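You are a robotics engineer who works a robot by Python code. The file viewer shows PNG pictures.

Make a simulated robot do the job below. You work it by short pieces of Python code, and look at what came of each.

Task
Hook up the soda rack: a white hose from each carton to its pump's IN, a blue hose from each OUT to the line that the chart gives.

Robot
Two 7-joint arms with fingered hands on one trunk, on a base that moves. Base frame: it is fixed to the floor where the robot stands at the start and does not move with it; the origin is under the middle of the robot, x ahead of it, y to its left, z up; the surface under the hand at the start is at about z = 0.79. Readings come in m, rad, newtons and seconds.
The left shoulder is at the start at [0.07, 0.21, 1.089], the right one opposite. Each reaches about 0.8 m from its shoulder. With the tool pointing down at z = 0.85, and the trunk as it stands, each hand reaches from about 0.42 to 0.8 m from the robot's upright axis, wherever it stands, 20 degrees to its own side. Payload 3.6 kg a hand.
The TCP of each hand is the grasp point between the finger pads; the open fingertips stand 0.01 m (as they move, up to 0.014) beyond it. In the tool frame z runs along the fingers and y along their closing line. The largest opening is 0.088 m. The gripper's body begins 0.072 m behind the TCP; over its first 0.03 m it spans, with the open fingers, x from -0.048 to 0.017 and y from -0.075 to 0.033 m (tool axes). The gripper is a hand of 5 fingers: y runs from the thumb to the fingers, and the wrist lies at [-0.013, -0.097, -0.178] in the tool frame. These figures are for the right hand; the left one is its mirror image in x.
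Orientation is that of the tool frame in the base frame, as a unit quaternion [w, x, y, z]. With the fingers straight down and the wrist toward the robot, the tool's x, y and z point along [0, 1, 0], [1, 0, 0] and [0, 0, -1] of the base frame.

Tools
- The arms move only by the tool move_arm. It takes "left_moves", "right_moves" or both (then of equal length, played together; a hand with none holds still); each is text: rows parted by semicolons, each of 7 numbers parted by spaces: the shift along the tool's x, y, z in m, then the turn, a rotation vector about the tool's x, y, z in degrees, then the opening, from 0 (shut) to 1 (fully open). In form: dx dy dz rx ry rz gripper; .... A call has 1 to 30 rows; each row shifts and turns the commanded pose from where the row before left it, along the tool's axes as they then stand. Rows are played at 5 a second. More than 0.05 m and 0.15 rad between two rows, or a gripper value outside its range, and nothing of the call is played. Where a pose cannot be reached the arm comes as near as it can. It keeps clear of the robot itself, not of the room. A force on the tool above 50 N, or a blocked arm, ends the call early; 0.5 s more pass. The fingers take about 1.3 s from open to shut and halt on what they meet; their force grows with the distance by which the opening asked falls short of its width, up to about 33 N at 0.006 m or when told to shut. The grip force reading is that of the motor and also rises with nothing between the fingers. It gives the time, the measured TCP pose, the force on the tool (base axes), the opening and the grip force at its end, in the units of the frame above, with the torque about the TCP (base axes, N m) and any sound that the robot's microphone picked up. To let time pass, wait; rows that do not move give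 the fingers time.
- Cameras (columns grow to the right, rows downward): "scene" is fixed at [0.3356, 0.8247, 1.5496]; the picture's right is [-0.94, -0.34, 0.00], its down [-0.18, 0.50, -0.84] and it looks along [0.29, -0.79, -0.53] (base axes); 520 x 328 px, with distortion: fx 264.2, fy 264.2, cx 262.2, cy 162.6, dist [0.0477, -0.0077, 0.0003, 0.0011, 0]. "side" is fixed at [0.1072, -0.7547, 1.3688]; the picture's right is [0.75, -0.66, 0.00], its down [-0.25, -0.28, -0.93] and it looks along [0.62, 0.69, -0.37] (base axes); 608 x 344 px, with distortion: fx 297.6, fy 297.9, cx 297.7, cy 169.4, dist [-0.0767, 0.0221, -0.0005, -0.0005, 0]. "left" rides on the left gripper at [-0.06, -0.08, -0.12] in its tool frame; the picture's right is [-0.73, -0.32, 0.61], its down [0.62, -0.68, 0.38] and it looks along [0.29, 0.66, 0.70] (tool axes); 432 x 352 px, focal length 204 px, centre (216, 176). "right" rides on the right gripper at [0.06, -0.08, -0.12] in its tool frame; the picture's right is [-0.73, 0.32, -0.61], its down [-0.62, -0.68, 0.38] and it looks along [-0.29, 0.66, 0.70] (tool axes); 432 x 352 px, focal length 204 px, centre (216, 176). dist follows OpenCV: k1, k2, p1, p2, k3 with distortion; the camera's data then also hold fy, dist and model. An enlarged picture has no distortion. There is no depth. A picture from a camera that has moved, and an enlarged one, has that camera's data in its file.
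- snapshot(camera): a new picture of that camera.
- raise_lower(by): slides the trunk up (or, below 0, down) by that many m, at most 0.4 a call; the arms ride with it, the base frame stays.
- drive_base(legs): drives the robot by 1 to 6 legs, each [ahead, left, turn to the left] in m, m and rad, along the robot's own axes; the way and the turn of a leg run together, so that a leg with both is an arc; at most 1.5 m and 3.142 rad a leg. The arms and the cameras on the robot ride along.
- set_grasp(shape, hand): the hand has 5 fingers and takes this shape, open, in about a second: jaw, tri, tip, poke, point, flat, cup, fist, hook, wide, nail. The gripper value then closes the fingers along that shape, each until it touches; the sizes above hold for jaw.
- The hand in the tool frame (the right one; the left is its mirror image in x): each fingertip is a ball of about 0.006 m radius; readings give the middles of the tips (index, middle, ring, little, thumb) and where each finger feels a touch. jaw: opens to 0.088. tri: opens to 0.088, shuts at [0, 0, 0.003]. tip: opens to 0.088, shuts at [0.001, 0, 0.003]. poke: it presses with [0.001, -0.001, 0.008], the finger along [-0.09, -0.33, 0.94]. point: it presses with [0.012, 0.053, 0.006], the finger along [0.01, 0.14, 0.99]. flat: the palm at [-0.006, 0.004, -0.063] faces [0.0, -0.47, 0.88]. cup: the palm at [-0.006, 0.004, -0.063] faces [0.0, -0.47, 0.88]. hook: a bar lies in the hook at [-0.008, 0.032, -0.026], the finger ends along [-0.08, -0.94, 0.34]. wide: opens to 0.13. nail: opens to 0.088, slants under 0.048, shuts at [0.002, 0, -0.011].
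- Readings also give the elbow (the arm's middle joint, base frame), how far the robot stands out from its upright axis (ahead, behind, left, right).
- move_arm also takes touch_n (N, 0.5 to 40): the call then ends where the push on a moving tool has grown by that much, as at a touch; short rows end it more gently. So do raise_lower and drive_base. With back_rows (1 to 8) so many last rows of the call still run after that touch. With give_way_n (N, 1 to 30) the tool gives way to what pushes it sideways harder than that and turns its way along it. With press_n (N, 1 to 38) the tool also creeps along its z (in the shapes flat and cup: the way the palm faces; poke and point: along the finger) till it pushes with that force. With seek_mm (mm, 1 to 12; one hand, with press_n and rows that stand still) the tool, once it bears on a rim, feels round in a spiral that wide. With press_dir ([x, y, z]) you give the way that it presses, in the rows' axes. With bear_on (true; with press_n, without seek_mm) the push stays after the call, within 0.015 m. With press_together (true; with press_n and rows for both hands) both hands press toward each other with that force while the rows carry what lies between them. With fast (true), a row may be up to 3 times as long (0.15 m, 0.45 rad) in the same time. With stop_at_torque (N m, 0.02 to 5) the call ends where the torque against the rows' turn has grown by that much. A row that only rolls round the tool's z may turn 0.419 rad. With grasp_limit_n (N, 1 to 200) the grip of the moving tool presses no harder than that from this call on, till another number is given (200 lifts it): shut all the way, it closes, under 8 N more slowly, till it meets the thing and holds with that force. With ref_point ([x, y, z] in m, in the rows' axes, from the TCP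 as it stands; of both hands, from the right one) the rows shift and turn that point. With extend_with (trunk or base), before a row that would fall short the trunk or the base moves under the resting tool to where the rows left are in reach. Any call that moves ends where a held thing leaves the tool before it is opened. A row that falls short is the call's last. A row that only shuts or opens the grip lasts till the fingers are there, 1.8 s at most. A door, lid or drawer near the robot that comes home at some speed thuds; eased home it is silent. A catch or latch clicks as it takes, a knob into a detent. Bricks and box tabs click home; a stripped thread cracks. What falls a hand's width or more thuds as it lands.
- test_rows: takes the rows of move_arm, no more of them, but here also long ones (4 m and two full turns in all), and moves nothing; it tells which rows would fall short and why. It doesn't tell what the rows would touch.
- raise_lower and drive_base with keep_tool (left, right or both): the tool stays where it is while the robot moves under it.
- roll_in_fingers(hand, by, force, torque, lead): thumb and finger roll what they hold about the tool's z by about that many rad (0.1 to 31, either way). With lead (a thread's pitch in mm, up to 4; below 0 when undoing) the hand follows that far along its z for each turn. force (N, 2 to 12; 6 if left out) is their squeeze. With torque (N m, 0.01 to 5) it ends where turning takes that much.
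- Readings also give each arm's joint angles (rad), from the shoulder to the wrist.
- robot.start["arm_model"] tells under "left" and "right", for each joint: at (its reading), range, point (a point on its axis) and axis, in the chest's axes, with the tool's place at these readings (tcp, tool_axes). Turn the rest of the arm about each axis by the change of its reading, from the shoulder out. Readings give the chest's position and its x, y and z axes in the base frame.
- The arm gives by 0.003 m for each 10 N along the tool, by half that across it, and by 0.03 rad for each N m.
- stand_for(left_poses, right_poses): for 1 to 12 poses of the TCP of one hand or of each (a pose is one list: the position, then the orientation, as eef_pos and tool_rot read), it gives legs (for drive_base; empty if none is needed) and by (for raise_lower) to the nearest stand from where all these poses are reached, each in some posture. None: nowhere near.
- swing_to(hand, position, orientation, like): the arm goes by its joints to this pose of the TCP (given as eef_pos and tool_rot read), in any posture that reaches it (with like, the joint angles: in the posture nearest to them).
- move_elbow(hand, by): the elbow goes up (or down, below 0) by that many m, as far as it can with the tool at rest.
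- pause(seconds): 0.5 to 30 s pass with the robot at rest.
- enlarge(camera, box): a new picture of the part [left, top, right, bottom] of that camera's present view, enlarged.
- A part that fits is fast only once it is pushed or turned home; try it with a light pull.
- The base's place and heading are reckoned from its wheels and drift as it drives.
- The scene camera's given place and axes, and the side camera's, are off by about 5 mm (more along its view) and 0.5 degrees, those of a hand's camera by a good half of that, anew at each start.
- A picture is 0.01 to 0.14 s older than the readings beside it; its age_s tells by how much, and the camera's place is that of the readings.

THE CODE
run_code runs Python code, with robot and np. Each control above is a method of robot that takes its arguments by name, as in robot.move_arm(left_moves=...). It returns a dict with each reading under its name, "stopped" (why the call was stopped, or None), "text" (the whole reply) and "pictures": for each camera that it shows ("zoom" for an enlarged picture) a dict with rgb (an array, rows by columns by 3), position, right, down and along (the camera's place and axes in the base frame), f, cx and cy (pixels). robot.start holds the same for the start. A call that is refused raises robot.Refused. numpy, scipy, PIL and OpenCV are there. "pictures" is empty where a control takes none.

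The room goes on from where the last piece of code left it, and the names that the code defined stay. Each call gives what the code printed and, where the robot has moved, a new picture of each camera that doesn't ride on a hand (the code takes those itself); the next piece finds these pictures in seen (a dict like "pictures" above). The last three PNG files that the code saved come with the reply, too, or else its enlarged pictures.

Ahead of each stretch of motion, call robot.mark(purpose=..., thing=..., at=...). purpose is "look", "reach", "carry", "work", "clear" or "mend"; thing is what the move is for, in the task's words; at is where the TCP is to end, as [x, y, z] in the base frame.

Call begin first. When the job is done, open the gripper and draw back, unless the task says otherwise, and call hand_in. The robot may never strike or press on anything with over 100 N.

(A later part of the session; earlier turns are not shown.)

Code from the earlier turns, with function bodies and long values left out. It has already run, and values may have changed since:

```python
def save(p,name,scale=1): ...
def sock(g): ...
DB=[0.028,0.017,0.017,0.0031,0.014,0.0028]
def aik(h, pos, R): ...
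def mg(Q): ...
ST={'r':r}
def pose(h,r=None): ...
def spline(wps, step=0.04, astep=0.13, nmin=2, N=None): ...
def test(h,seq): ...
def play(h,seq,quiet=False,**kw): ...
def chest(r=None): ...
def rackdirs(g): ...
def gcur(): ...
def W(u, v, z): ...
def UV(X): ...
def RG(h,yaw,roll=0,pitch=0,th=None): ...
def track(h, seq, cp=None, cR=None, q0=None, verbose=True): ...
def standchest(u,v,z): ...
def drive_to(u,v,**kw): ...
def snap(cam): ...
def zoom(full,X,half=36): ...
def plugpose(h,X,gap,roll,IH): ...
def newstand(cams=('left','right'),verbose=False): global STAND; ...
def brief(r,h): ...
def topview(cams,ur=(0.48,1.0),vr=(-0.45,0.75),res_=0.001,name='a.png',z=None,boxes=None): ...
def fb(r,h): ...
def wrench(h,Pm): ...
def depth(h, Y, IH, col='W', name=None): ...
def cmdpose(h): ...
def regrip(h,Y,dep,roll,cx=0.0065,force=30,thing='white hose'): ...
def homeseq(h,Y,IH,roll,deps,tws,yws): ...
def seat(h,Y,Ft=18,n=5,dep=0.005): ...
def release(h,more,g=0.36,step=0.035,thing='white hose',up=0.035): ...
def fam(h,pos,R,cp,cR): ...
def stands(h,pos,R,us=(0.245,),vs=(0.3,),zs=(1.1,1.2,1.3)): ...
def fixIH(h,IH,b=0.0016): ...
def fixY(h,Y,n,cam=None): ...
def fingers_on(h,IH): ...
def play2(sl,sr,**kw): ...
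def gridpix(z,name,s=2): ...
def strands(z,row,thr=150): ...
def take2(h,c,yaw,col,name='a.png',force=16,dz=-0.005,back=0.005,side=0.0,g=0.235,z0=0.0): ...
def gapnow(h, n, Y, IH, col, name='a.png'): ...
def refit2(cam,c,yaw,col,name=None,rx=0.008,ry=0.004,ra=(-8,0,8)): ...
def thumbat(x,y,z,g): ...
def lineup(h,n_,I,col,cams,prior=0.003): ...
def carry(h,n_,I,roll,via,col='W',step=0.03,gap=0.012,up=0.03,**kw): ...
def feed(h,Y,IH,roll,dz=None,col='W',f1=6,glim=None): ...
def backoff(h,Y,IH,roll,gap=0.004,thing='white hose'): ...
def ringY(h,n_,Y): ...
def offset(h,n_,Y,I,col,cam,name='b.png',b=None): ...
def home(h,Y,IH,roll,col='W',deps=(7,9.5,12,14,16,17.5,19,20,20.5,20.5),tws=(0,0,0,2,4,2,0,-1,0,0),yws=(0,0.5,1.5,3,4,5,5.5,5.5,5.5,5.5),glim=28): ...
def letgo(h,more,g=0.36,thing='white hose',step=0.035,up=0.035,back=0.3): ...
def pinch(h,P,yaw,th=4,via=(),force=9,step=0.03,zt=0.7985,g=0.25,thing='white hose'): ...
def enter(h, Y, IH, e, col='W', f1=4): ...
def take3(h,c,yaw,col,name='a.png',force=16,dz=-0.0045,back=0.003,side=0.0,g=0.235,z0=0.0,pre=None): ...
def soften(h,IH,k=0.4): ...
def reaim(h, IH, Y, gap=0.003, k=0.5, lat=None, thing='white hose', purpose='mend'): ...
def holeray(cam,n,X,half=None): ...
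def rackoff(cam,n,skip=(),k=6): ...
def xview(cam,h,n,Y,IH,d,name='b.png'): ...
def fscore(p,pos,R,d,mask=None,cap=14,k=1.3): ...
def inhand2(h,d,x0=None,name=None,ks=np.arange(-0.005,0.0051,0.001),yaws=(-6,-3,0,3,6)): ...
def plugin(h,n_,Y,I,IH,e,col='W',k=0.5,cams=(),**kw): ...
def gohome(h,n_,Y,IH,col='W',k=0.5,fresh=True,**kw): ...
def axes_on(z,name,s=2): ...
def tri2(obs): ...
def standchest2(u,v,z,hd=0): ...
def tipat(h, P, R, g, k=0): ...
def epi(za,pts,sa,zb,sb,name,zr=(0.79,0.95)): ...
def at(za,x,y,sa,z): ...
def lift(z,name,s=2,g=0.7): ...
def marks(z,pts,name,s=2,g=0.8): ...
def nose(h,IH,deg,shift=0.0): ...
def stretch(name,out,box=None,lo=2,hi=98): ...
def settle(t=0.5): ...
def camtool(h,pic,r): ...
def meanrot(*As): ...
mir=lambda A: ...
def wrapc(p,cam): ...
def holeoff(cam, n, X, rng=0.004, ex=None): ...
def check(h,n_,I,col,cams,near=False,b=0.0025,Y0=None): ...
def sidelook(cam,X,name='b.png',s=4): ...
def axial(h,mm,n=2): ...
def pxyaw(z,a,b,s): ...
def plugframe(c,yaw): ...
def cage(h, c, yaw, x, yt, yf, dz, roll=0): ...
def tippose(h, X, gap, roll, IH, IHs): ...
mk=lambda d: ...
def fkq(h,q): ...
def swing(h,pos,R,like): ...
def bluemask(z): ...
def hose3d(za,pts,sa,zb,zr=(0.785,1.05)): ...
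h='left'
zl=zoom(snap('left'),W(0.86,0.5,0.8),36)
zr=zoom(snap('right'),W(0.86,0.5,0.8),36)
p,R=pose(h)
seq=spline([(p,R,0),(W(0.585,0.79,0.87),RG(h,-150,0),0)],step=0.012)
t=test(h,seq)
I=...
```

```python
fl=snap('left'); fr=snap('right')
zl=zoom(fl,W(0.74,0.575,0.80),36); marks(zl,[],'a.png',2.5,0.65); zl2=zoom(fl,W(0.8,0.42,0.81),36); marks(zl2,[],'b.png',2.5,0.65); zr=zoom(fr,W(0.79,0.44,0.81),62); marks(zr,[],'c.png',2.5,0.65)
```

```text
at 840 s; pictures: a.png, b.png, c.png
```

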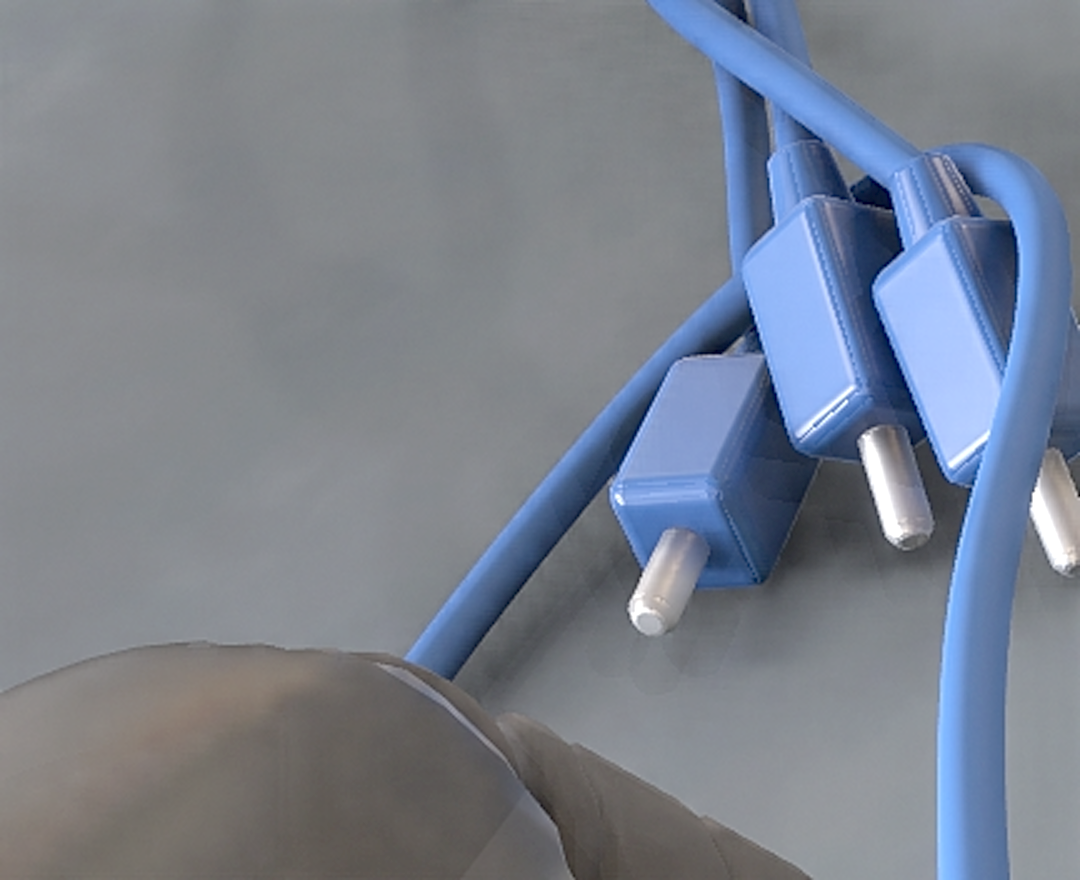

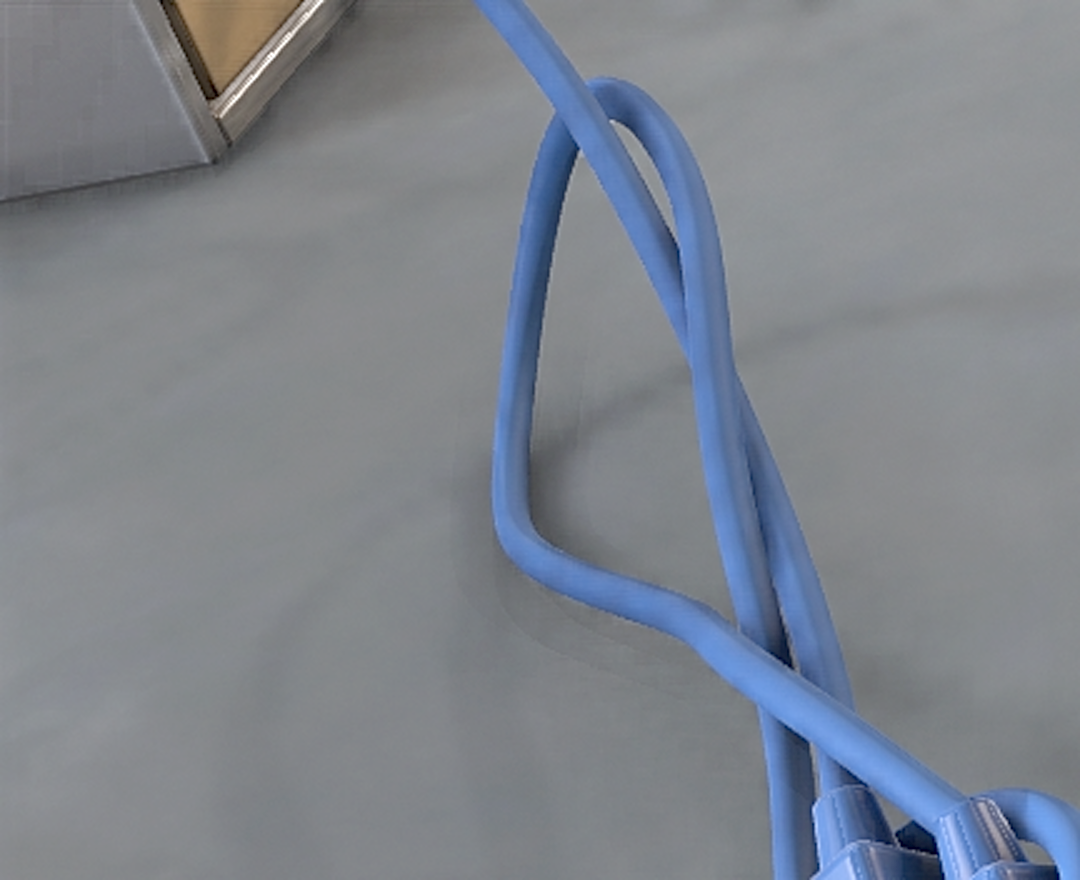

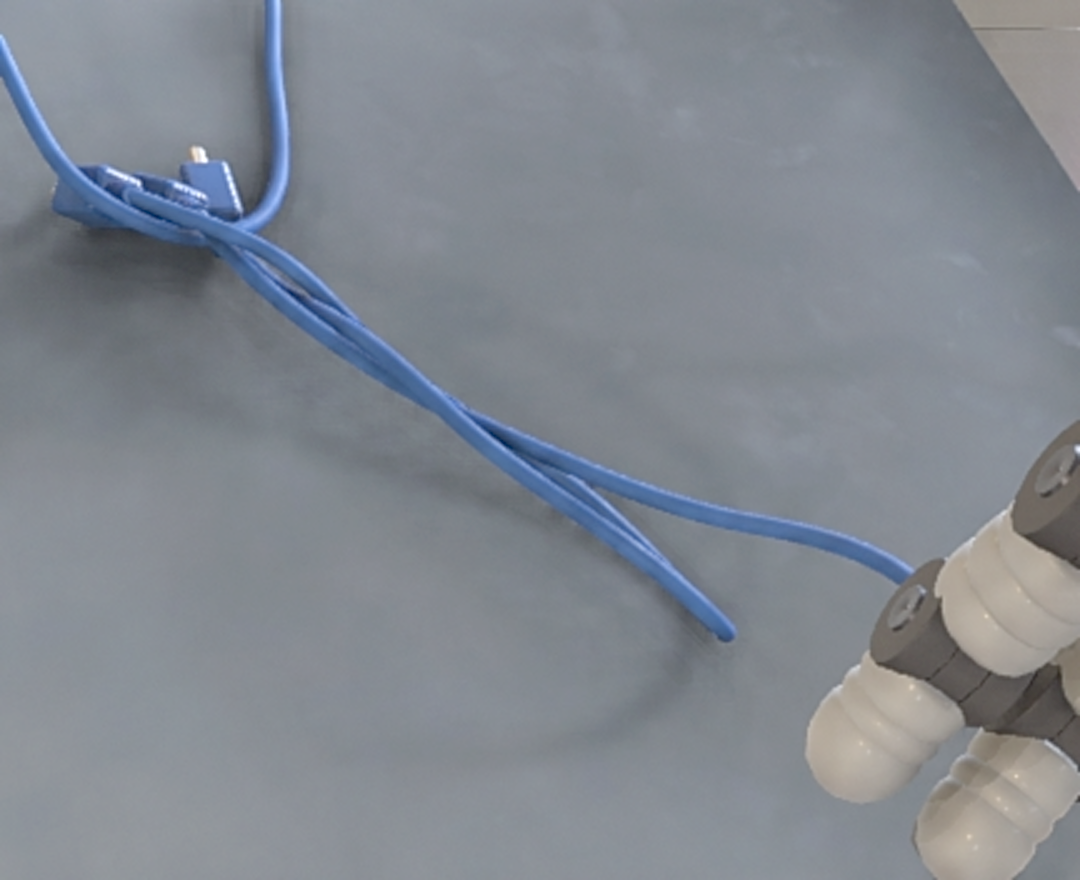

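```python
r=drive_to(0.246,0.40,touch_n=2.5); print(fb(r,h), UV(pose(h)[0]).round(3))
I=inhand2(h,DB,x0=I,name='a.png'); fingers_on(h,fixIH(h,I,0.002)); fl=snap('left'); fr=snap('right'); marks(zoom(fl,W(0.74,0.6,0.80),70),[],'b.png',2,0.7); marks(zoom(fr,W(0.74,0.62,0.81),85),[],'c.png',2,0.7)
```

```text
drove [0.004 0.109] 0 now [0.249 0.397 1.286] hd -0.0039 [0.2995, 0.3614, -0.162] t 842.5 
F [ 0.3 -1.6 -0.5] T [-0.01 -0.   -0.01] gf 12.6 heard None  [0.587 0.898 0.871]
in hand: c [ 5.5 -0.6 -2.2] rot [-0.7 -7.5 -5.1] scores [95, 95, 95, 64, 69]
   tips in plug frame (index,middle,thumb) [[2.7, 12.2, 5.0], [-12.7, 11.8, -0.1], [-4.7, -13.0, 2.4]]
at 844 s; pictures: scene, side, a.png, b.png, c.png
```

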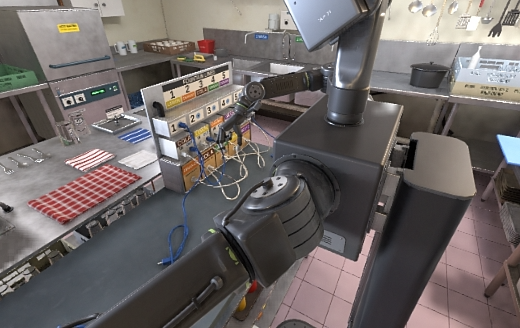

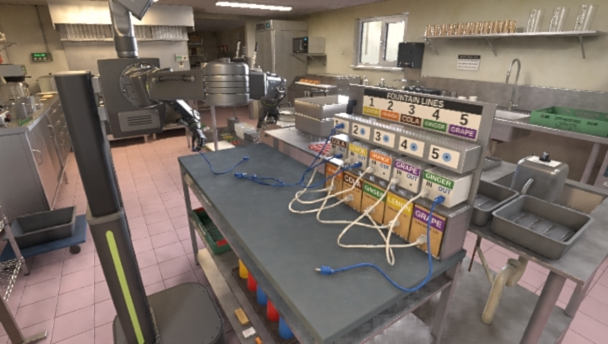

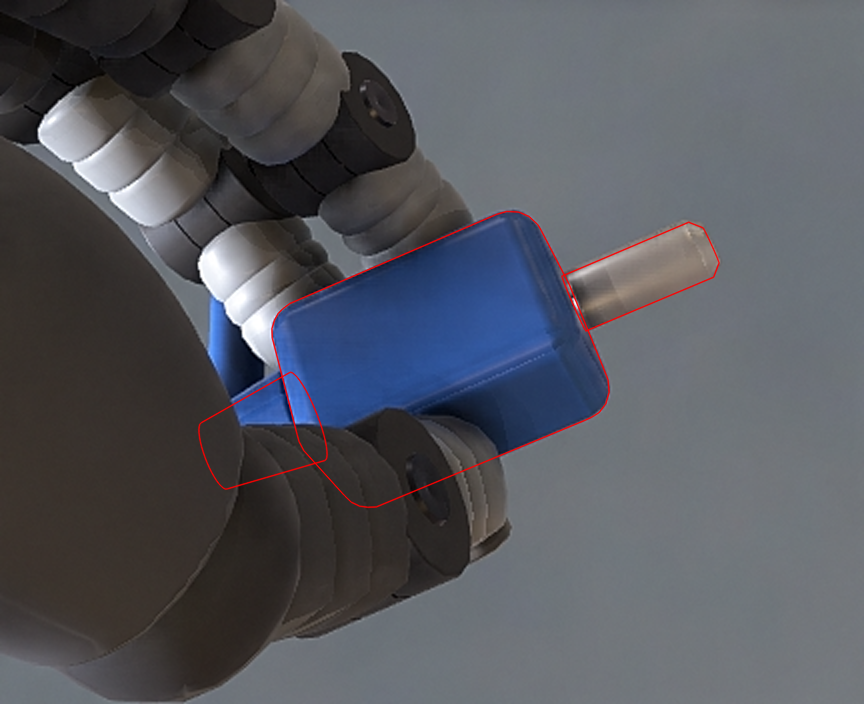

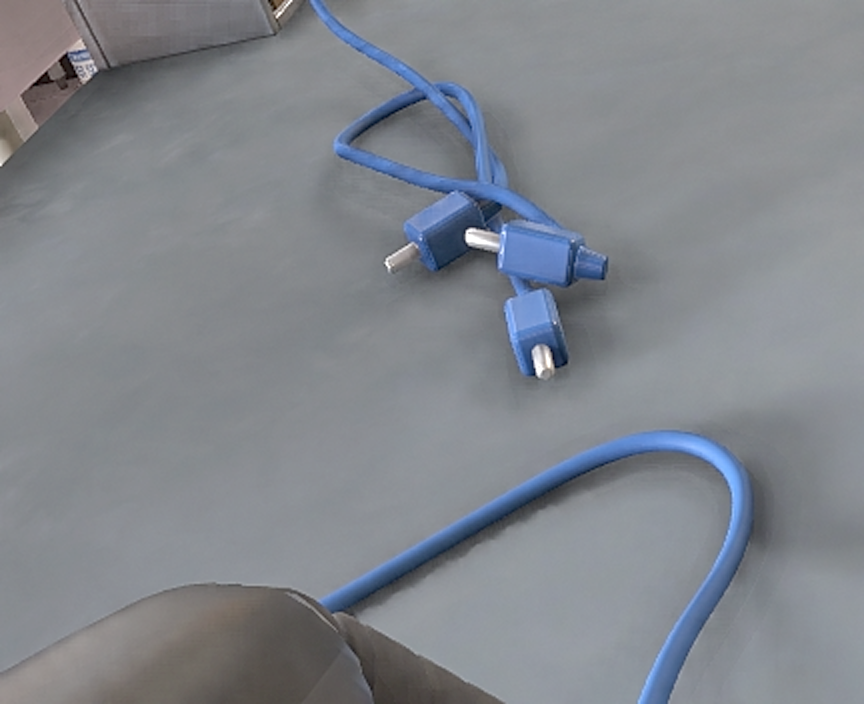

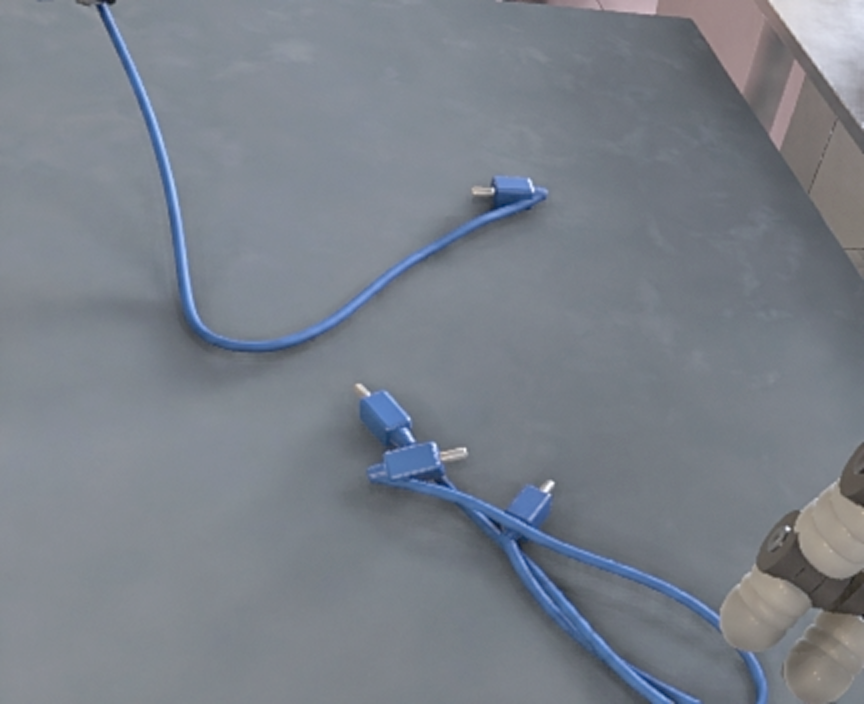

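```python
topview(['right','left'],ur=(0.5,1.0),vr=(0.15,0.95),res_=0.001,name='a.png')
p,R=pose(h)
for (u,v,z,y,ro) in [(0.57,0.85,1.2,-110,0),(0.57,0.82,1.24,-100,0),(0.57,0.82,1.24,-80,0),(0.57,0.80,1.2,-90,0),(0.57,0.80,1.2,-90,-15)]:
    seq=spline([(p,R,0),(W(0.575,0.87,1.02),RG(h,-130,0),0),(W(u,v,z),RG(h,y,ro),0)],step=0.03); print((u,v,z,y,ro)); track(h,seq)
```

```text
(0.57, 0.85, 1.2, -110, 0)
margins [4, 10, 14, 17, 20, 25, 29, 32, 35, 36, 37, 36, 34] max step 0.39 end [ 0.52  2.22 -0.9   1.81 -0.22  1.05  2.28]
(0.57, 0.82, 1.24, -100, 0)
margins [4, 9, 13, 15, 19, 24, 30, 34, 38, 40, 41, 41, 34, 31, 29] max step 0.45 end [ 0.76  2.27 -0.88  1.97 -0.4   0.97  2.69]
(0.57, 0.82, 1.24, -80, 0)
margins [4, 8, 12, 14, 18, 25, 31, 37, 44, 48, 38, 29, 20, 13, 7] max step 0.53 end [ 0.67  2.49 -0.92  2.15 -0.29  0.65  2.83]
(0.57, 0.8, 1.2, -90, 0)
margins [4, 9, 14, 15, 15, 16, 19, 23, 31, 39, 40, 32, 27, 21] max step 0.23 end [ 0.73  2.35 -0.98  2.17 -0.41  0.67  2.76]
(0.57, 0.8, 1.2, -90, -15)
margins [5, 11, 14, 13, 15, 16, 20, 25, 31, 38, 41, 32, 26, 25] max step 0.29 end [ 1.19  2.31 -1.28  2.25 -0.61  0.6   2.75]
at 844 s; pictures: a.png
```

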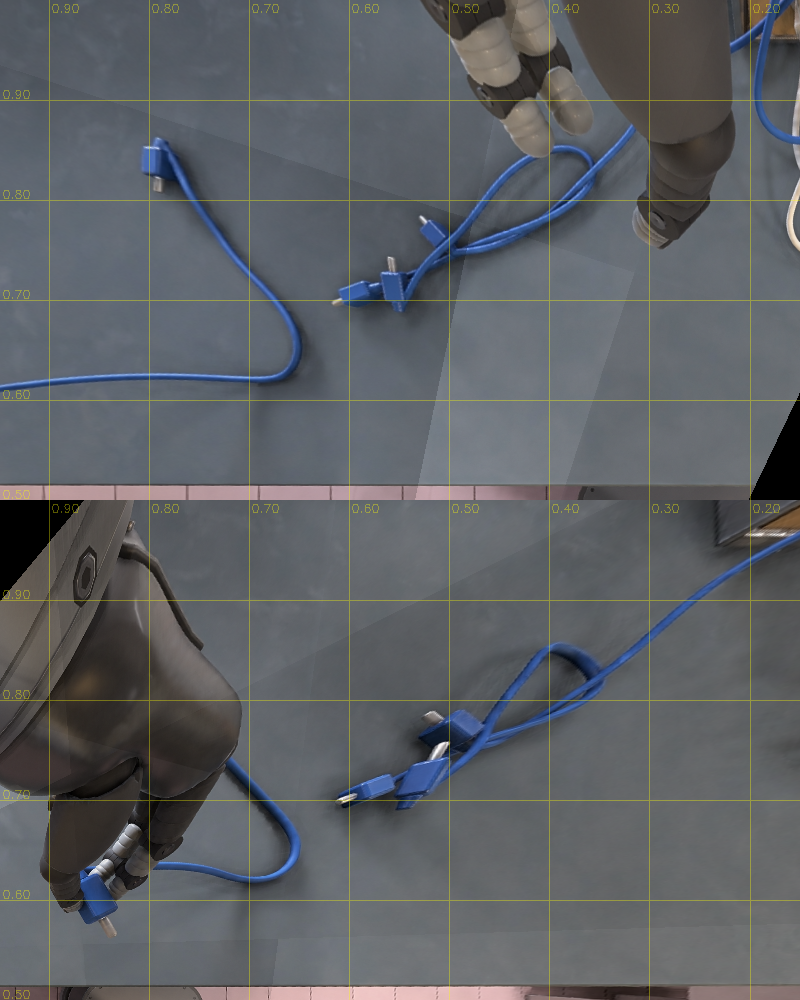

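```python
IH=fixIH(h,I,0.002); IHs=soften(h,IH,0.6); p1,R1=plugpose(h,sock(gcur())['O3'],0.008,6,IHs); cp2,cR2=standchest(0.246,-0.36,1.286); dv=W(0.246,-0.36,0)-W(0.249,0.397,0)
for (u,v,z,y,ro) in [(0.52,0.85,1.12,-115,0),(0.52,0.80,1.10,-100,0),(0.50,0.78,1.06,-100,0)]:
    seq=spline([(p,R,0),(W(0.55,0.88,0.97),RG(h,-135,0),0),(W(u,v,z),RG(h,y,ro),0)],step=0.03); print((u,v,z,y,ro)); P=track(h,seq)
    s2=spline([(W(u,v,z)+dv,RG(h,y,ro),0),(W(0.62,-0.04,1.05),RG(h,-75,2),0),(W(0.75,-0.09,1.03),RG(h,-35,5),0),(W(0.86,-0.098,1.0),RG(h,-4,6),0),(p1,R1,0)],step=0.03); P2=track(h,s2,cp2,cR2,q0=P[-1])
```

```text
(0.52, 0.85, 1.12, -115, 0)
margins [6, 12, 17, 18, 19, 22, 24, 28, 32, 32, 32] max step 0.36 end [ 1.04  2.11 -1.36  1.89 -0.56  1.09  2.3 ]
margins [40, 35, 32, 29, 22, 16, 12, 10, 10, 13, 18, 20, 17, 16, 18, 13, 11, 14, 20, 23, 23] max step 0.35 end [ 1.62  0.26 -2.3   0.88  1.39 -1.18  2.55]
(0.52, 0.8, 1.1, -100, 0)
margins [5, 10, 15, 15, 17, 23, 29, 36, 44, 37, 32] max step 0.3 end [ 1.21  2.23 -1.53  2.19 -0.78  0.78  2.66]
margins [29, 24, 18, 14, 12, 11, 11, 13, 17, 22, 19, 18, 19, 13, 11, 13, 20, 23, 23] max step 0.51 end [ 1.62  0.26 -2.3   0.88  1.39 -1.18  2.55]
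(0.5, 0.78, 1.06, -100, 0)
margins [1, 2, 5, 16, 30, 41, 53, 48, 38, 31, 25] max step 0.5 end [ 0.44  2.27 -1.34  2.26  0.2   0.48  1.66]
margins [22, 19, 15, 13, 11, 11, 12, 14, 18, 22, 18, 18, 19, 13, 11, 14, 20, 23, 23] max step 0.34 end [ 1.62  0.26 -2.3   0.88  1.39 -1.18  2.55]
at 844 s; pictures: none, as the robot has not moved
```

```python
robot.mark(purpose='carry',thing='blue hose',at=plugpose(h,sock(gcur())['O3'],-0.014,6,IHs)[0].round(3).tolist())
seq=spline([(p,R,0),(W(0.55,0.88,0.97),RG(h,-135,0),0),(W(0.52,0.85,1.12),RG(h,-115,0),0)],step=0.026); t=test(h,seq); print(t[:40])
if t.startswith('every'):
    r=play(h,seq); I=inhand2(h,DB,x0=I,name='a.png'); fingers_on(h,fixIH(h,I,0.002)); fl=snap('left'); save(fl,'b.png',2); fr=snap('right'); marks(zoom(fr,W(0.68,0.7,0.85),100),[],'c.png',2,0.8)
```

```text
every row is in reach
left fingertips at
l t847.1 at [0.5215 0.8495 1.1208] F [ 0.7  0.  -0.6] w 0.011 gf 12.3 q [ 1.41  2.09 -1.52  1.89 -0.76  1.21  2.47] chest z 1.284 
    {'left_touch': [[-7, 9, 4], [7, 9, 3], None, None, [0, -8, 3]]}
   off aim [ 1.4 -0.7  0.8] [ 0.08 -0.27 -0.18]
in hand: c [ 5.9  0.1 -2.8] rot [ 0.9 -9.2 -2.8] scores [91, 91, 93, 94, 77]
   tips in plug frame (index,middle,thumb) [[2.1, 11.7, 5.1], [-12.5, 11.6, 0.5], [-3.9, -13.6, 3.4]]
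at 848 s; pictures: scene, side, a.png, b.png, c.png
```

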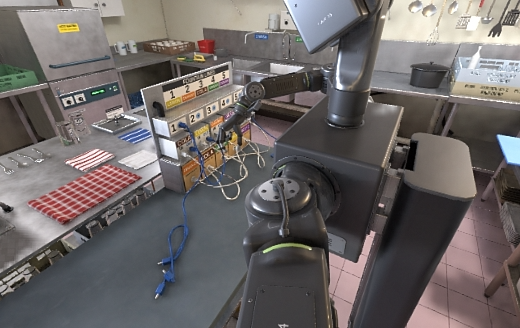

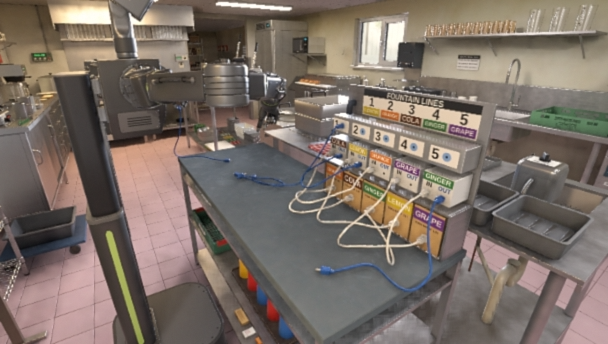

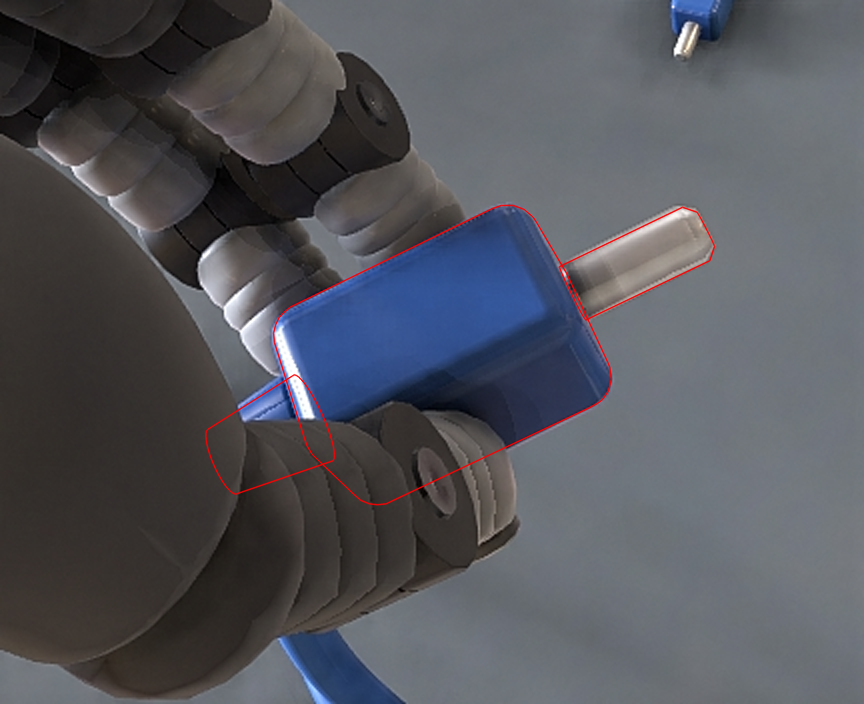

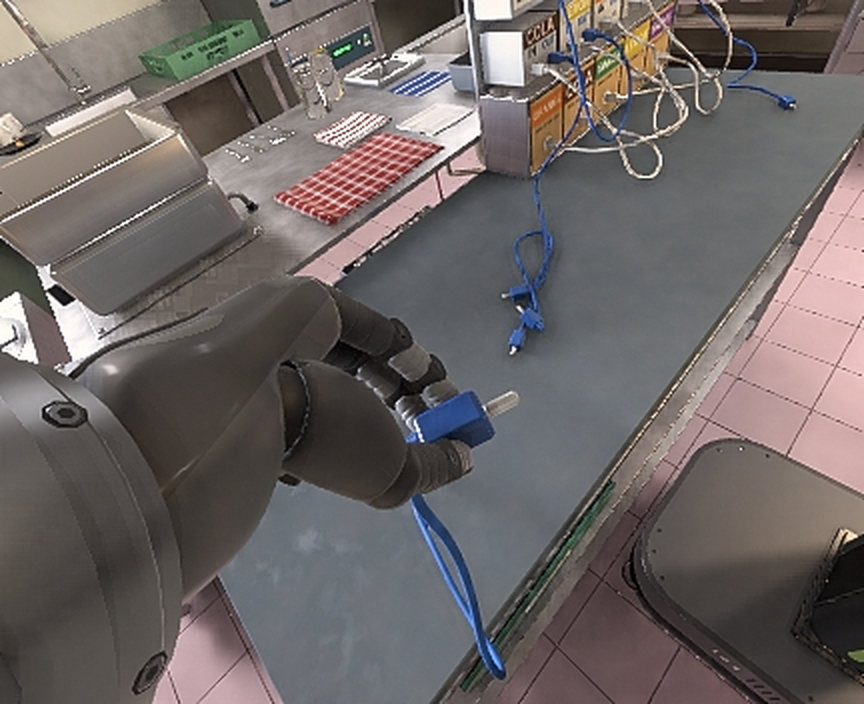

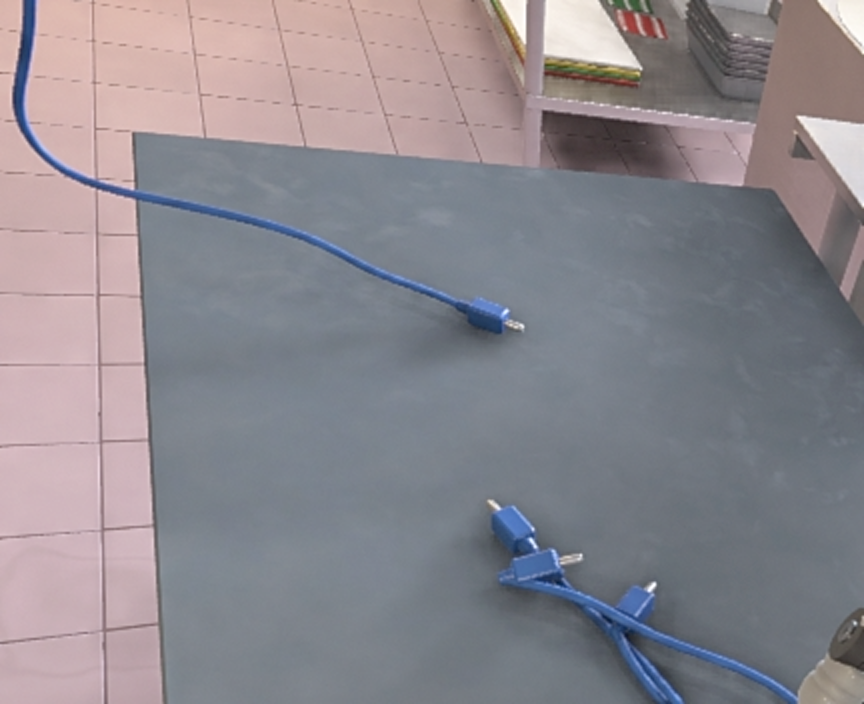

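```python
p,R=pose(h); seq=spline([(p,R,0),(W(0.59,0.78,1.11),RG(h,-108,0),0)],step=0.026); track(h,seq); t=test(h,seq); print(t[:40])
if t.startswith('every'):
    r=play(h,seq); drive_to(0.246,-0.36); newstand()
    I=inhand2(h,DB,x0=I,name='b.png'); fingers_on(h,fixIH(h,I,0.002)); topview(['scene'],ur=(0.45,1.0),vr=(-0.4,0.7),name='a.png')
```

```text
margins [27, 35, 45, 42, 34, 28] max step 0.13 end [ 0.99  1.96 -1.24  2.05 -0.75  0.8   2.71]
every row is in reach
left fingertips at
l t850.3 at [0.5886 0.7806 1.1099] F [ 0.7  0.1 -0.2] w 0.0104 gf 12.9 q [ 1.3   1.95 -1.45  2.06 -0.89  0.88  2.82] chest z 1.284 
    {'left_touch': [[-7, 10, 4], [7, 9, 3], None, None, [1, -8, 3]]}
   off aim [-1.3  0.8 -0.1] [-0.05  0.13  0.05]
drove [ 0.004 -0.757] 0 now [ 0.25  -0.36   1.284] hd -0.0004 [0.1869, -0.3878, -0.151] t 854.8 
left ['L2', 'O3', 'L3', 'O4', 'L4', 'L5']
right ['L2', 'O3', 'L3', 'O4', 'L4', 'L5']
stand 10 rack moved [-2.8 -3.2  0.6] base at [ 0.252 -0.356  1.284]
in hand: c [ 6.3  0.3 -2.9] rot [-1.2 -8.6 -3.3] scores [94, 94, 72, 93, 64]
   tips in plug frame (index,middle,thumb) [[1.8, 10.0, 3.9], [-12.4, 10.9, 1.2], [-4.0, -13.4, 2.9]]
at 855 s; pictures: scene, side, b.png, a.png
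```

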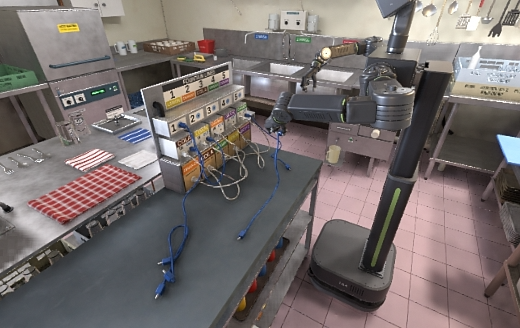

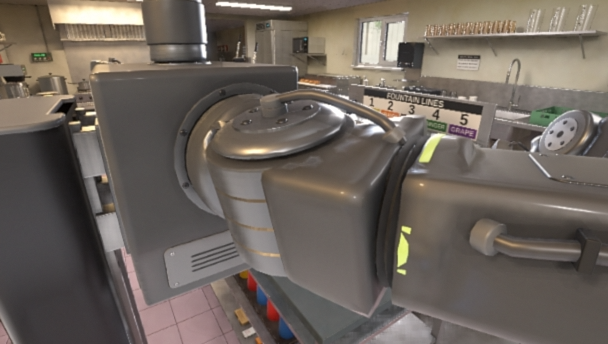

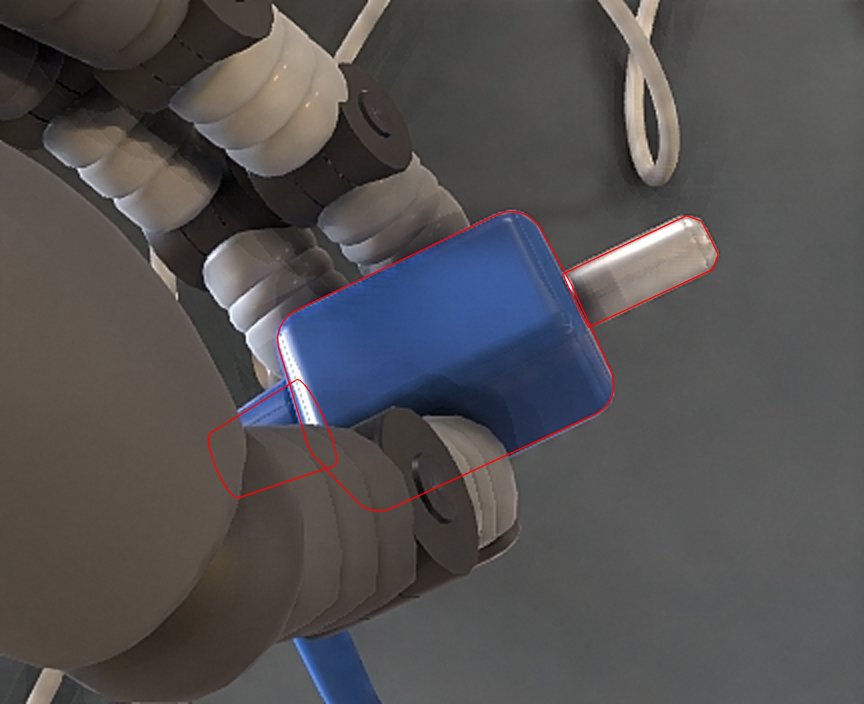

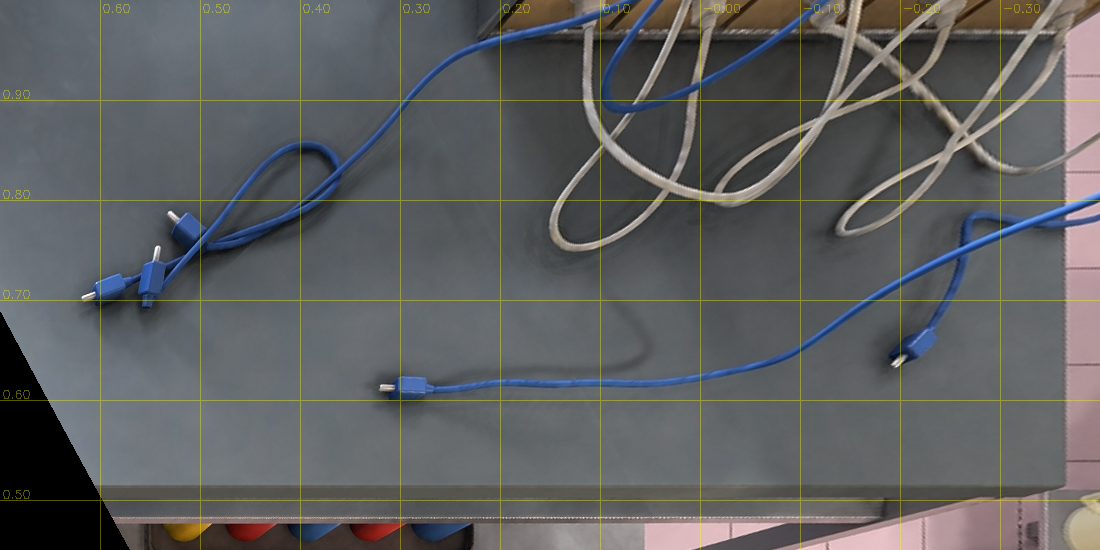

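```python
n_='O3'; IH=fixIH(h,I,0.002); IHs=soften(h,IH,0.6); p,R=pose(h); p1,R1=plugpose(h,sock(gcur())[n_],0.008,6,IHs); nn=rackdirs(gcur())[0]
s2=spline([(p,R,0),(W(0.64,-0.05,1.05),RG(h,-85,2),0),(W(0.75,-0.09,1.03),RG(h,-40,5),0),(W(0.86,-0.098,1.0),RG(h,-4,6),0),(p1,R1,0)],step=0.028); P2=track(h,s2); print(P2.round(2)[::2]); print(test(h,s2)[:300])
q0=np.array(ST['r'][h+'_joint angles']); cp,cR=chest()
pm,Rm=W(0.76,-0.085,1.03),RG(h,-45,5); Q,E=aik(h,cR.T@(pm-cp),cR.T@Rm); m=mg(Q); k=(m>0.1)&(Q[:,0]>0.2)&(Q[:,5]<0); print(np.c_[Q[k],m[k]].round(2))
qt=Q[k][m[k].argmax()]; print([UV(fkq(h,q0+(qt-q0)*t)[0]).round(3).tolist() for t in np.linspace(0,1,9)])
```

```text
margins [26, 36, 29, 24, 19, 17, 16, 17, 20, 24, 18, 16, 15, 17, 11, 11, 14, 19, 22, 22] max step 0.43 end [ 1.64  0.28 -2.3   0.93  1.38 -1.19  2.56]
[[ 0.87  1.97 -1.17  2.09 -0.74  0.7   2.73]
 [ 0.16  2.1  -0.77  2.21 -0.19  0.25  2.39]
 [-0.07  2.03 -0.53  2.32  0.56 -0.16  1.85]
 [ 0.1   1.63 -0.46  2.35  0.76 -0.72  1.67]
 [ 0.81  1.4  -1.1   2.31  0.65 -1.07  1.89]
 [ 1.41  1.22 -1.72  2.2   0.62 -1.23  2.26]
 [ 1.76  0.96 -2.15  2.04  0.73 -1.26  2.65]
 [ 1.77  0.74 -2.2   1.81  0.89 -1.3   2.85]
 [ 1.73  0.53 -2.25  1.47  1.09 -1.26  2.86]
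 [ 1.68  0.32 -2.32  1.06  1.34 -1.19  2.65]]
every row is in reach
left fingertips at the last pose, as now bent (base frame): [[0.915, -0.229, 0.988], [0.902, -0.227, 0.984], [0.866, -0.235, 1.034], [0.855, -0.234, 1.034], [0.905, -0.252, 0.989]]
[[ 1.99  1.11 -2.4   2.15  0.66 -0.96  2.38  0.17]
 [ 1.89  1.15 -2.27  2.15  0.66 -1.    2.33  0.29]
 [ 1.76  1.19 -2.12  2.15  0.66 -1.04  2.27  0.37]
 [ 1.61  1.21 -1.95  2.15  0.66 -1.08  2.21  0.33]
 [ 1.44  1.23 -1.75  2.15  0.66 -1.12  2.16  0.3 ]
 [ 1.26  1.24 -1.54  2.15  0.65 -1.16  2.1   0.26]
 [ 1.08  1.23 -1.34  2.15  0.64 -1.19  2.05  0.22]
 [ 0.92  1.21 -1.15  2.15  0.63 -1.23  1.99  0.18]
 [ 0.78  1.18 -0.98  2.15  0.61 -1.27  1.94  0.15]
 [ 0.66  1.14 -0.84  2.15  0.6  -1.3   1.88  0.11]]
[[0.591, 0.028, 1.11], [0.643, -0.017, 1.131], [0.69, -0.049, 1.151], [0.73, -0.068, 1.163], [0.764, -0.079, 1.159], [0.787, -0.086, 1.139], [0.796, -0.09, 1.107], [0.787, -0.09, 1.067], [0.76, -0.085, 1.03]]
at 855 s; pictures: scene, side
```

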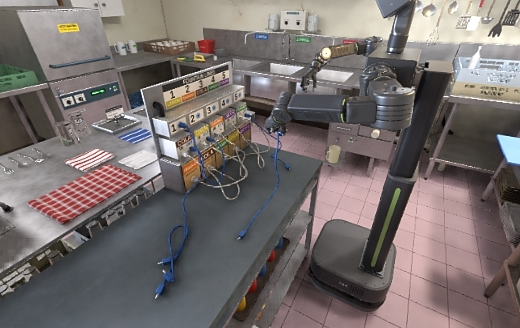

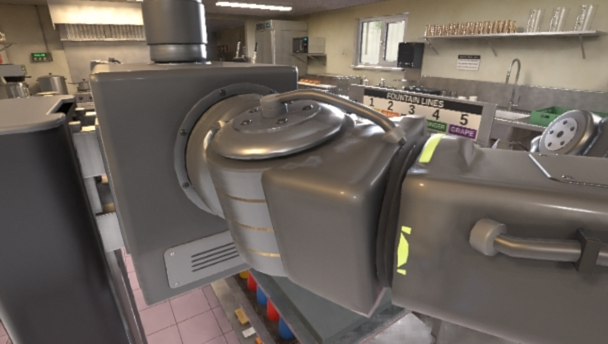

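```python
s2=spline([(p,R,0),(W(0.64,-0.05,1.05),RG(h,-85,2),0),(W(0.75,-0.09,1.03),RG(h,-40,5),0),(W(0.86,-0.098,1.0),RG(h,-4,6),0),(p1-nn*0.02+[0,0,0.002],R1,0),(p1,R1,0)],step=0.026); t=test(h,s2); print(t[:30])
if t.startswith('every'):
    r=play(h,s2); I,IH,Y,e=check(h,n_,I,'B',('right',))
```

```text
every row is in reach
left fin
l t861.9 at [ 0.9396 -0.1011  0.9915] F [-0.6 -0.4 -0.2] w 0.0095 gf 12.0 q [ 1.56  0.36 -2.04  0.97  1.15 -1.32  2.54] chest z 1.284 
    {'left_touch': [[-8, 9, 4], [8, 10, 3], None, None, [1, -8, 4]]}
   off aim [ 0.1 -2.   2.6] [ 0.15 -0.21  0.13]
in hand: c [ 6.  -1.1 -1.6] rot [ -4.2 -14.4  -9.3] scores [88, 89, 87, 78, 85]
   rack left ['L3'] [0.6 1.4 0.7] res 0.2
   own hole [-0.8 -1.4 -0.8] 0.204
   rack right ['O3', 'O4', 'L4'] [-1.7 -0.3 -0.6] res 1.0
xview right shift 2.7 nose down 7.1 tip sd 0.4 score 48 median 26
   tips in plug frame (index,middle,thumb) [[3.4, 11.9, 4.8], [-12.9, 11.9, -0.4], [-5.1, -12.1, 1.7]]
tip-socket [-7.7 -4.3  5.5] axis deg [-2.8  3.9]
at 862 s; pictures: scene, side, a.png, b.png, c.png
```

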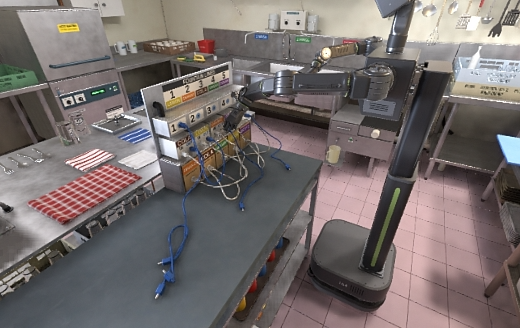

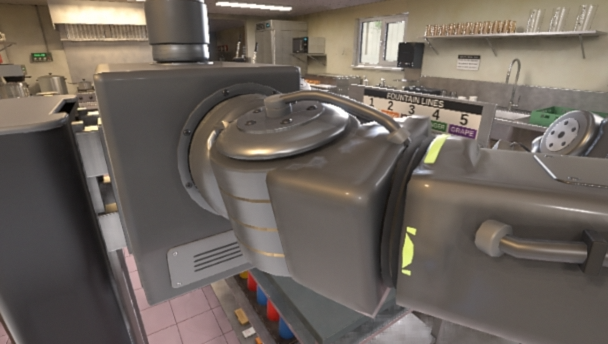

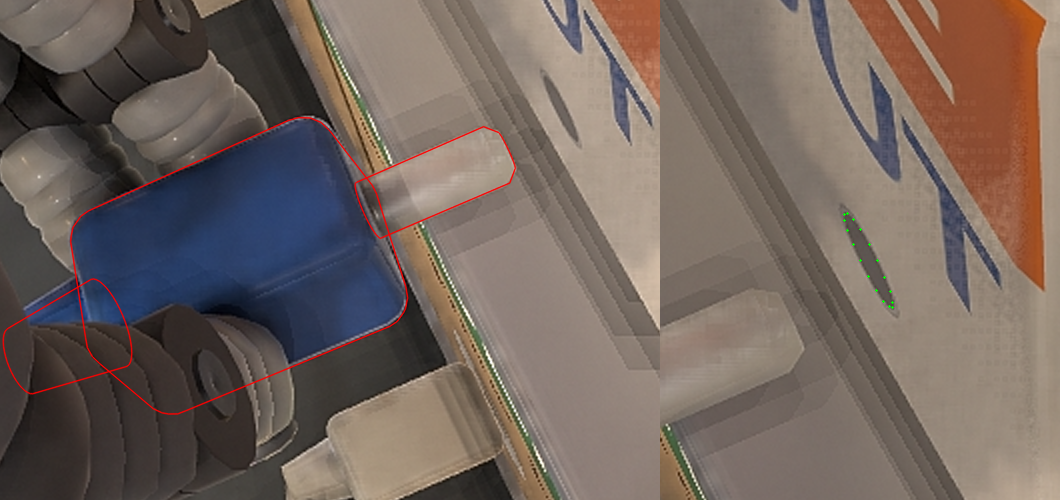

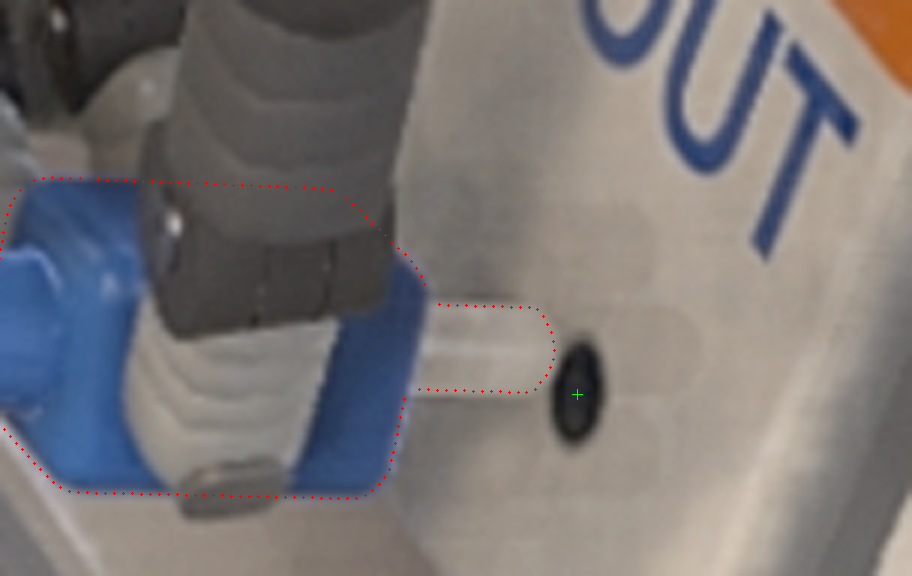

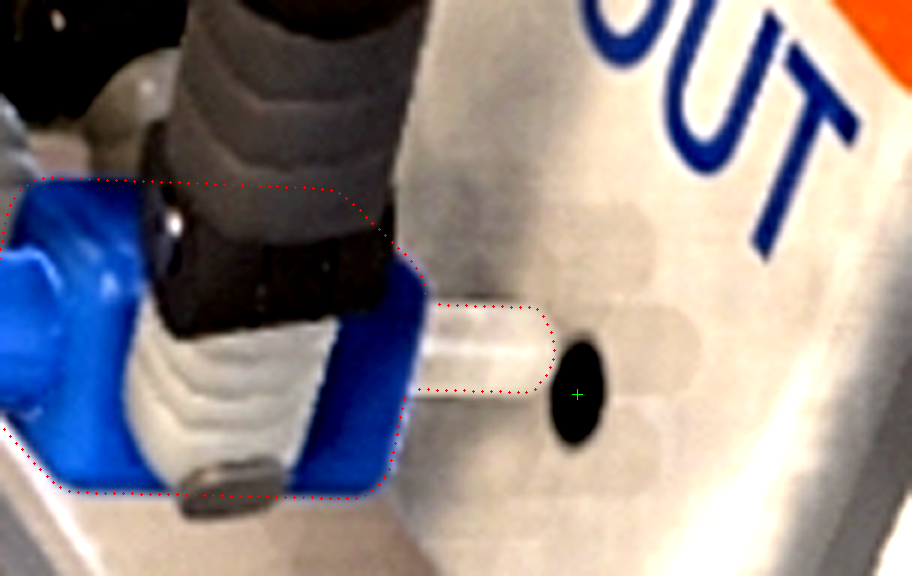

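```python
reaim(h,IH,Y,gap=0.0035,k=0.0,thing='blue hose',purpose='work'); I,IH,Y,e=check(h,n_,I,'B',('right',)); print(UV(snap(h)['position']))
```

```text
l t864.1 at [ 0.9427 -0.0958  0.9848] F [ 0.3  0.6 -0.7] w 0.0102 gf 11.9 q [ 1.55  0.35 -2.08  0.94  1.18 -1.28  2.54] chest z 1.285 
    {'left_touch': [[-7, 9, 4], [8, 9, 3], None, None, [0, -7, 3]]}
   off aim [-0.9  1.1 -1.2] [-0.09 -0.25 -0.24]
in hand: c [ 5.9 -1.3 -1.9] rot [ -2.8 -15.8  -7.7] scores [91, 90, 79, 90, 87]
   own hole [ 0.2 -0.5 -0.2] 0.197
   rack right ['O3', 'O4', 'L4'] [-1.4 -0.2 -0.8] res 1.0
xview right shift 2.9 nose down 7.5 tip sd 0.5 score 43 median 27
   tips in plug frame (index,middle,thumb) [[1.9, 11.8, 4.7], [-12.8, 11.3, 0.7], [-4.9, -12.1, 2.2]]
tip-socket [-5.1  1.9 -1.1] axis deg [-1.4  4.9]
[ 0.9573 -0.1677  1.1313]
at 864 s; pictures: scene, side, a.png, b.png, c.png
```

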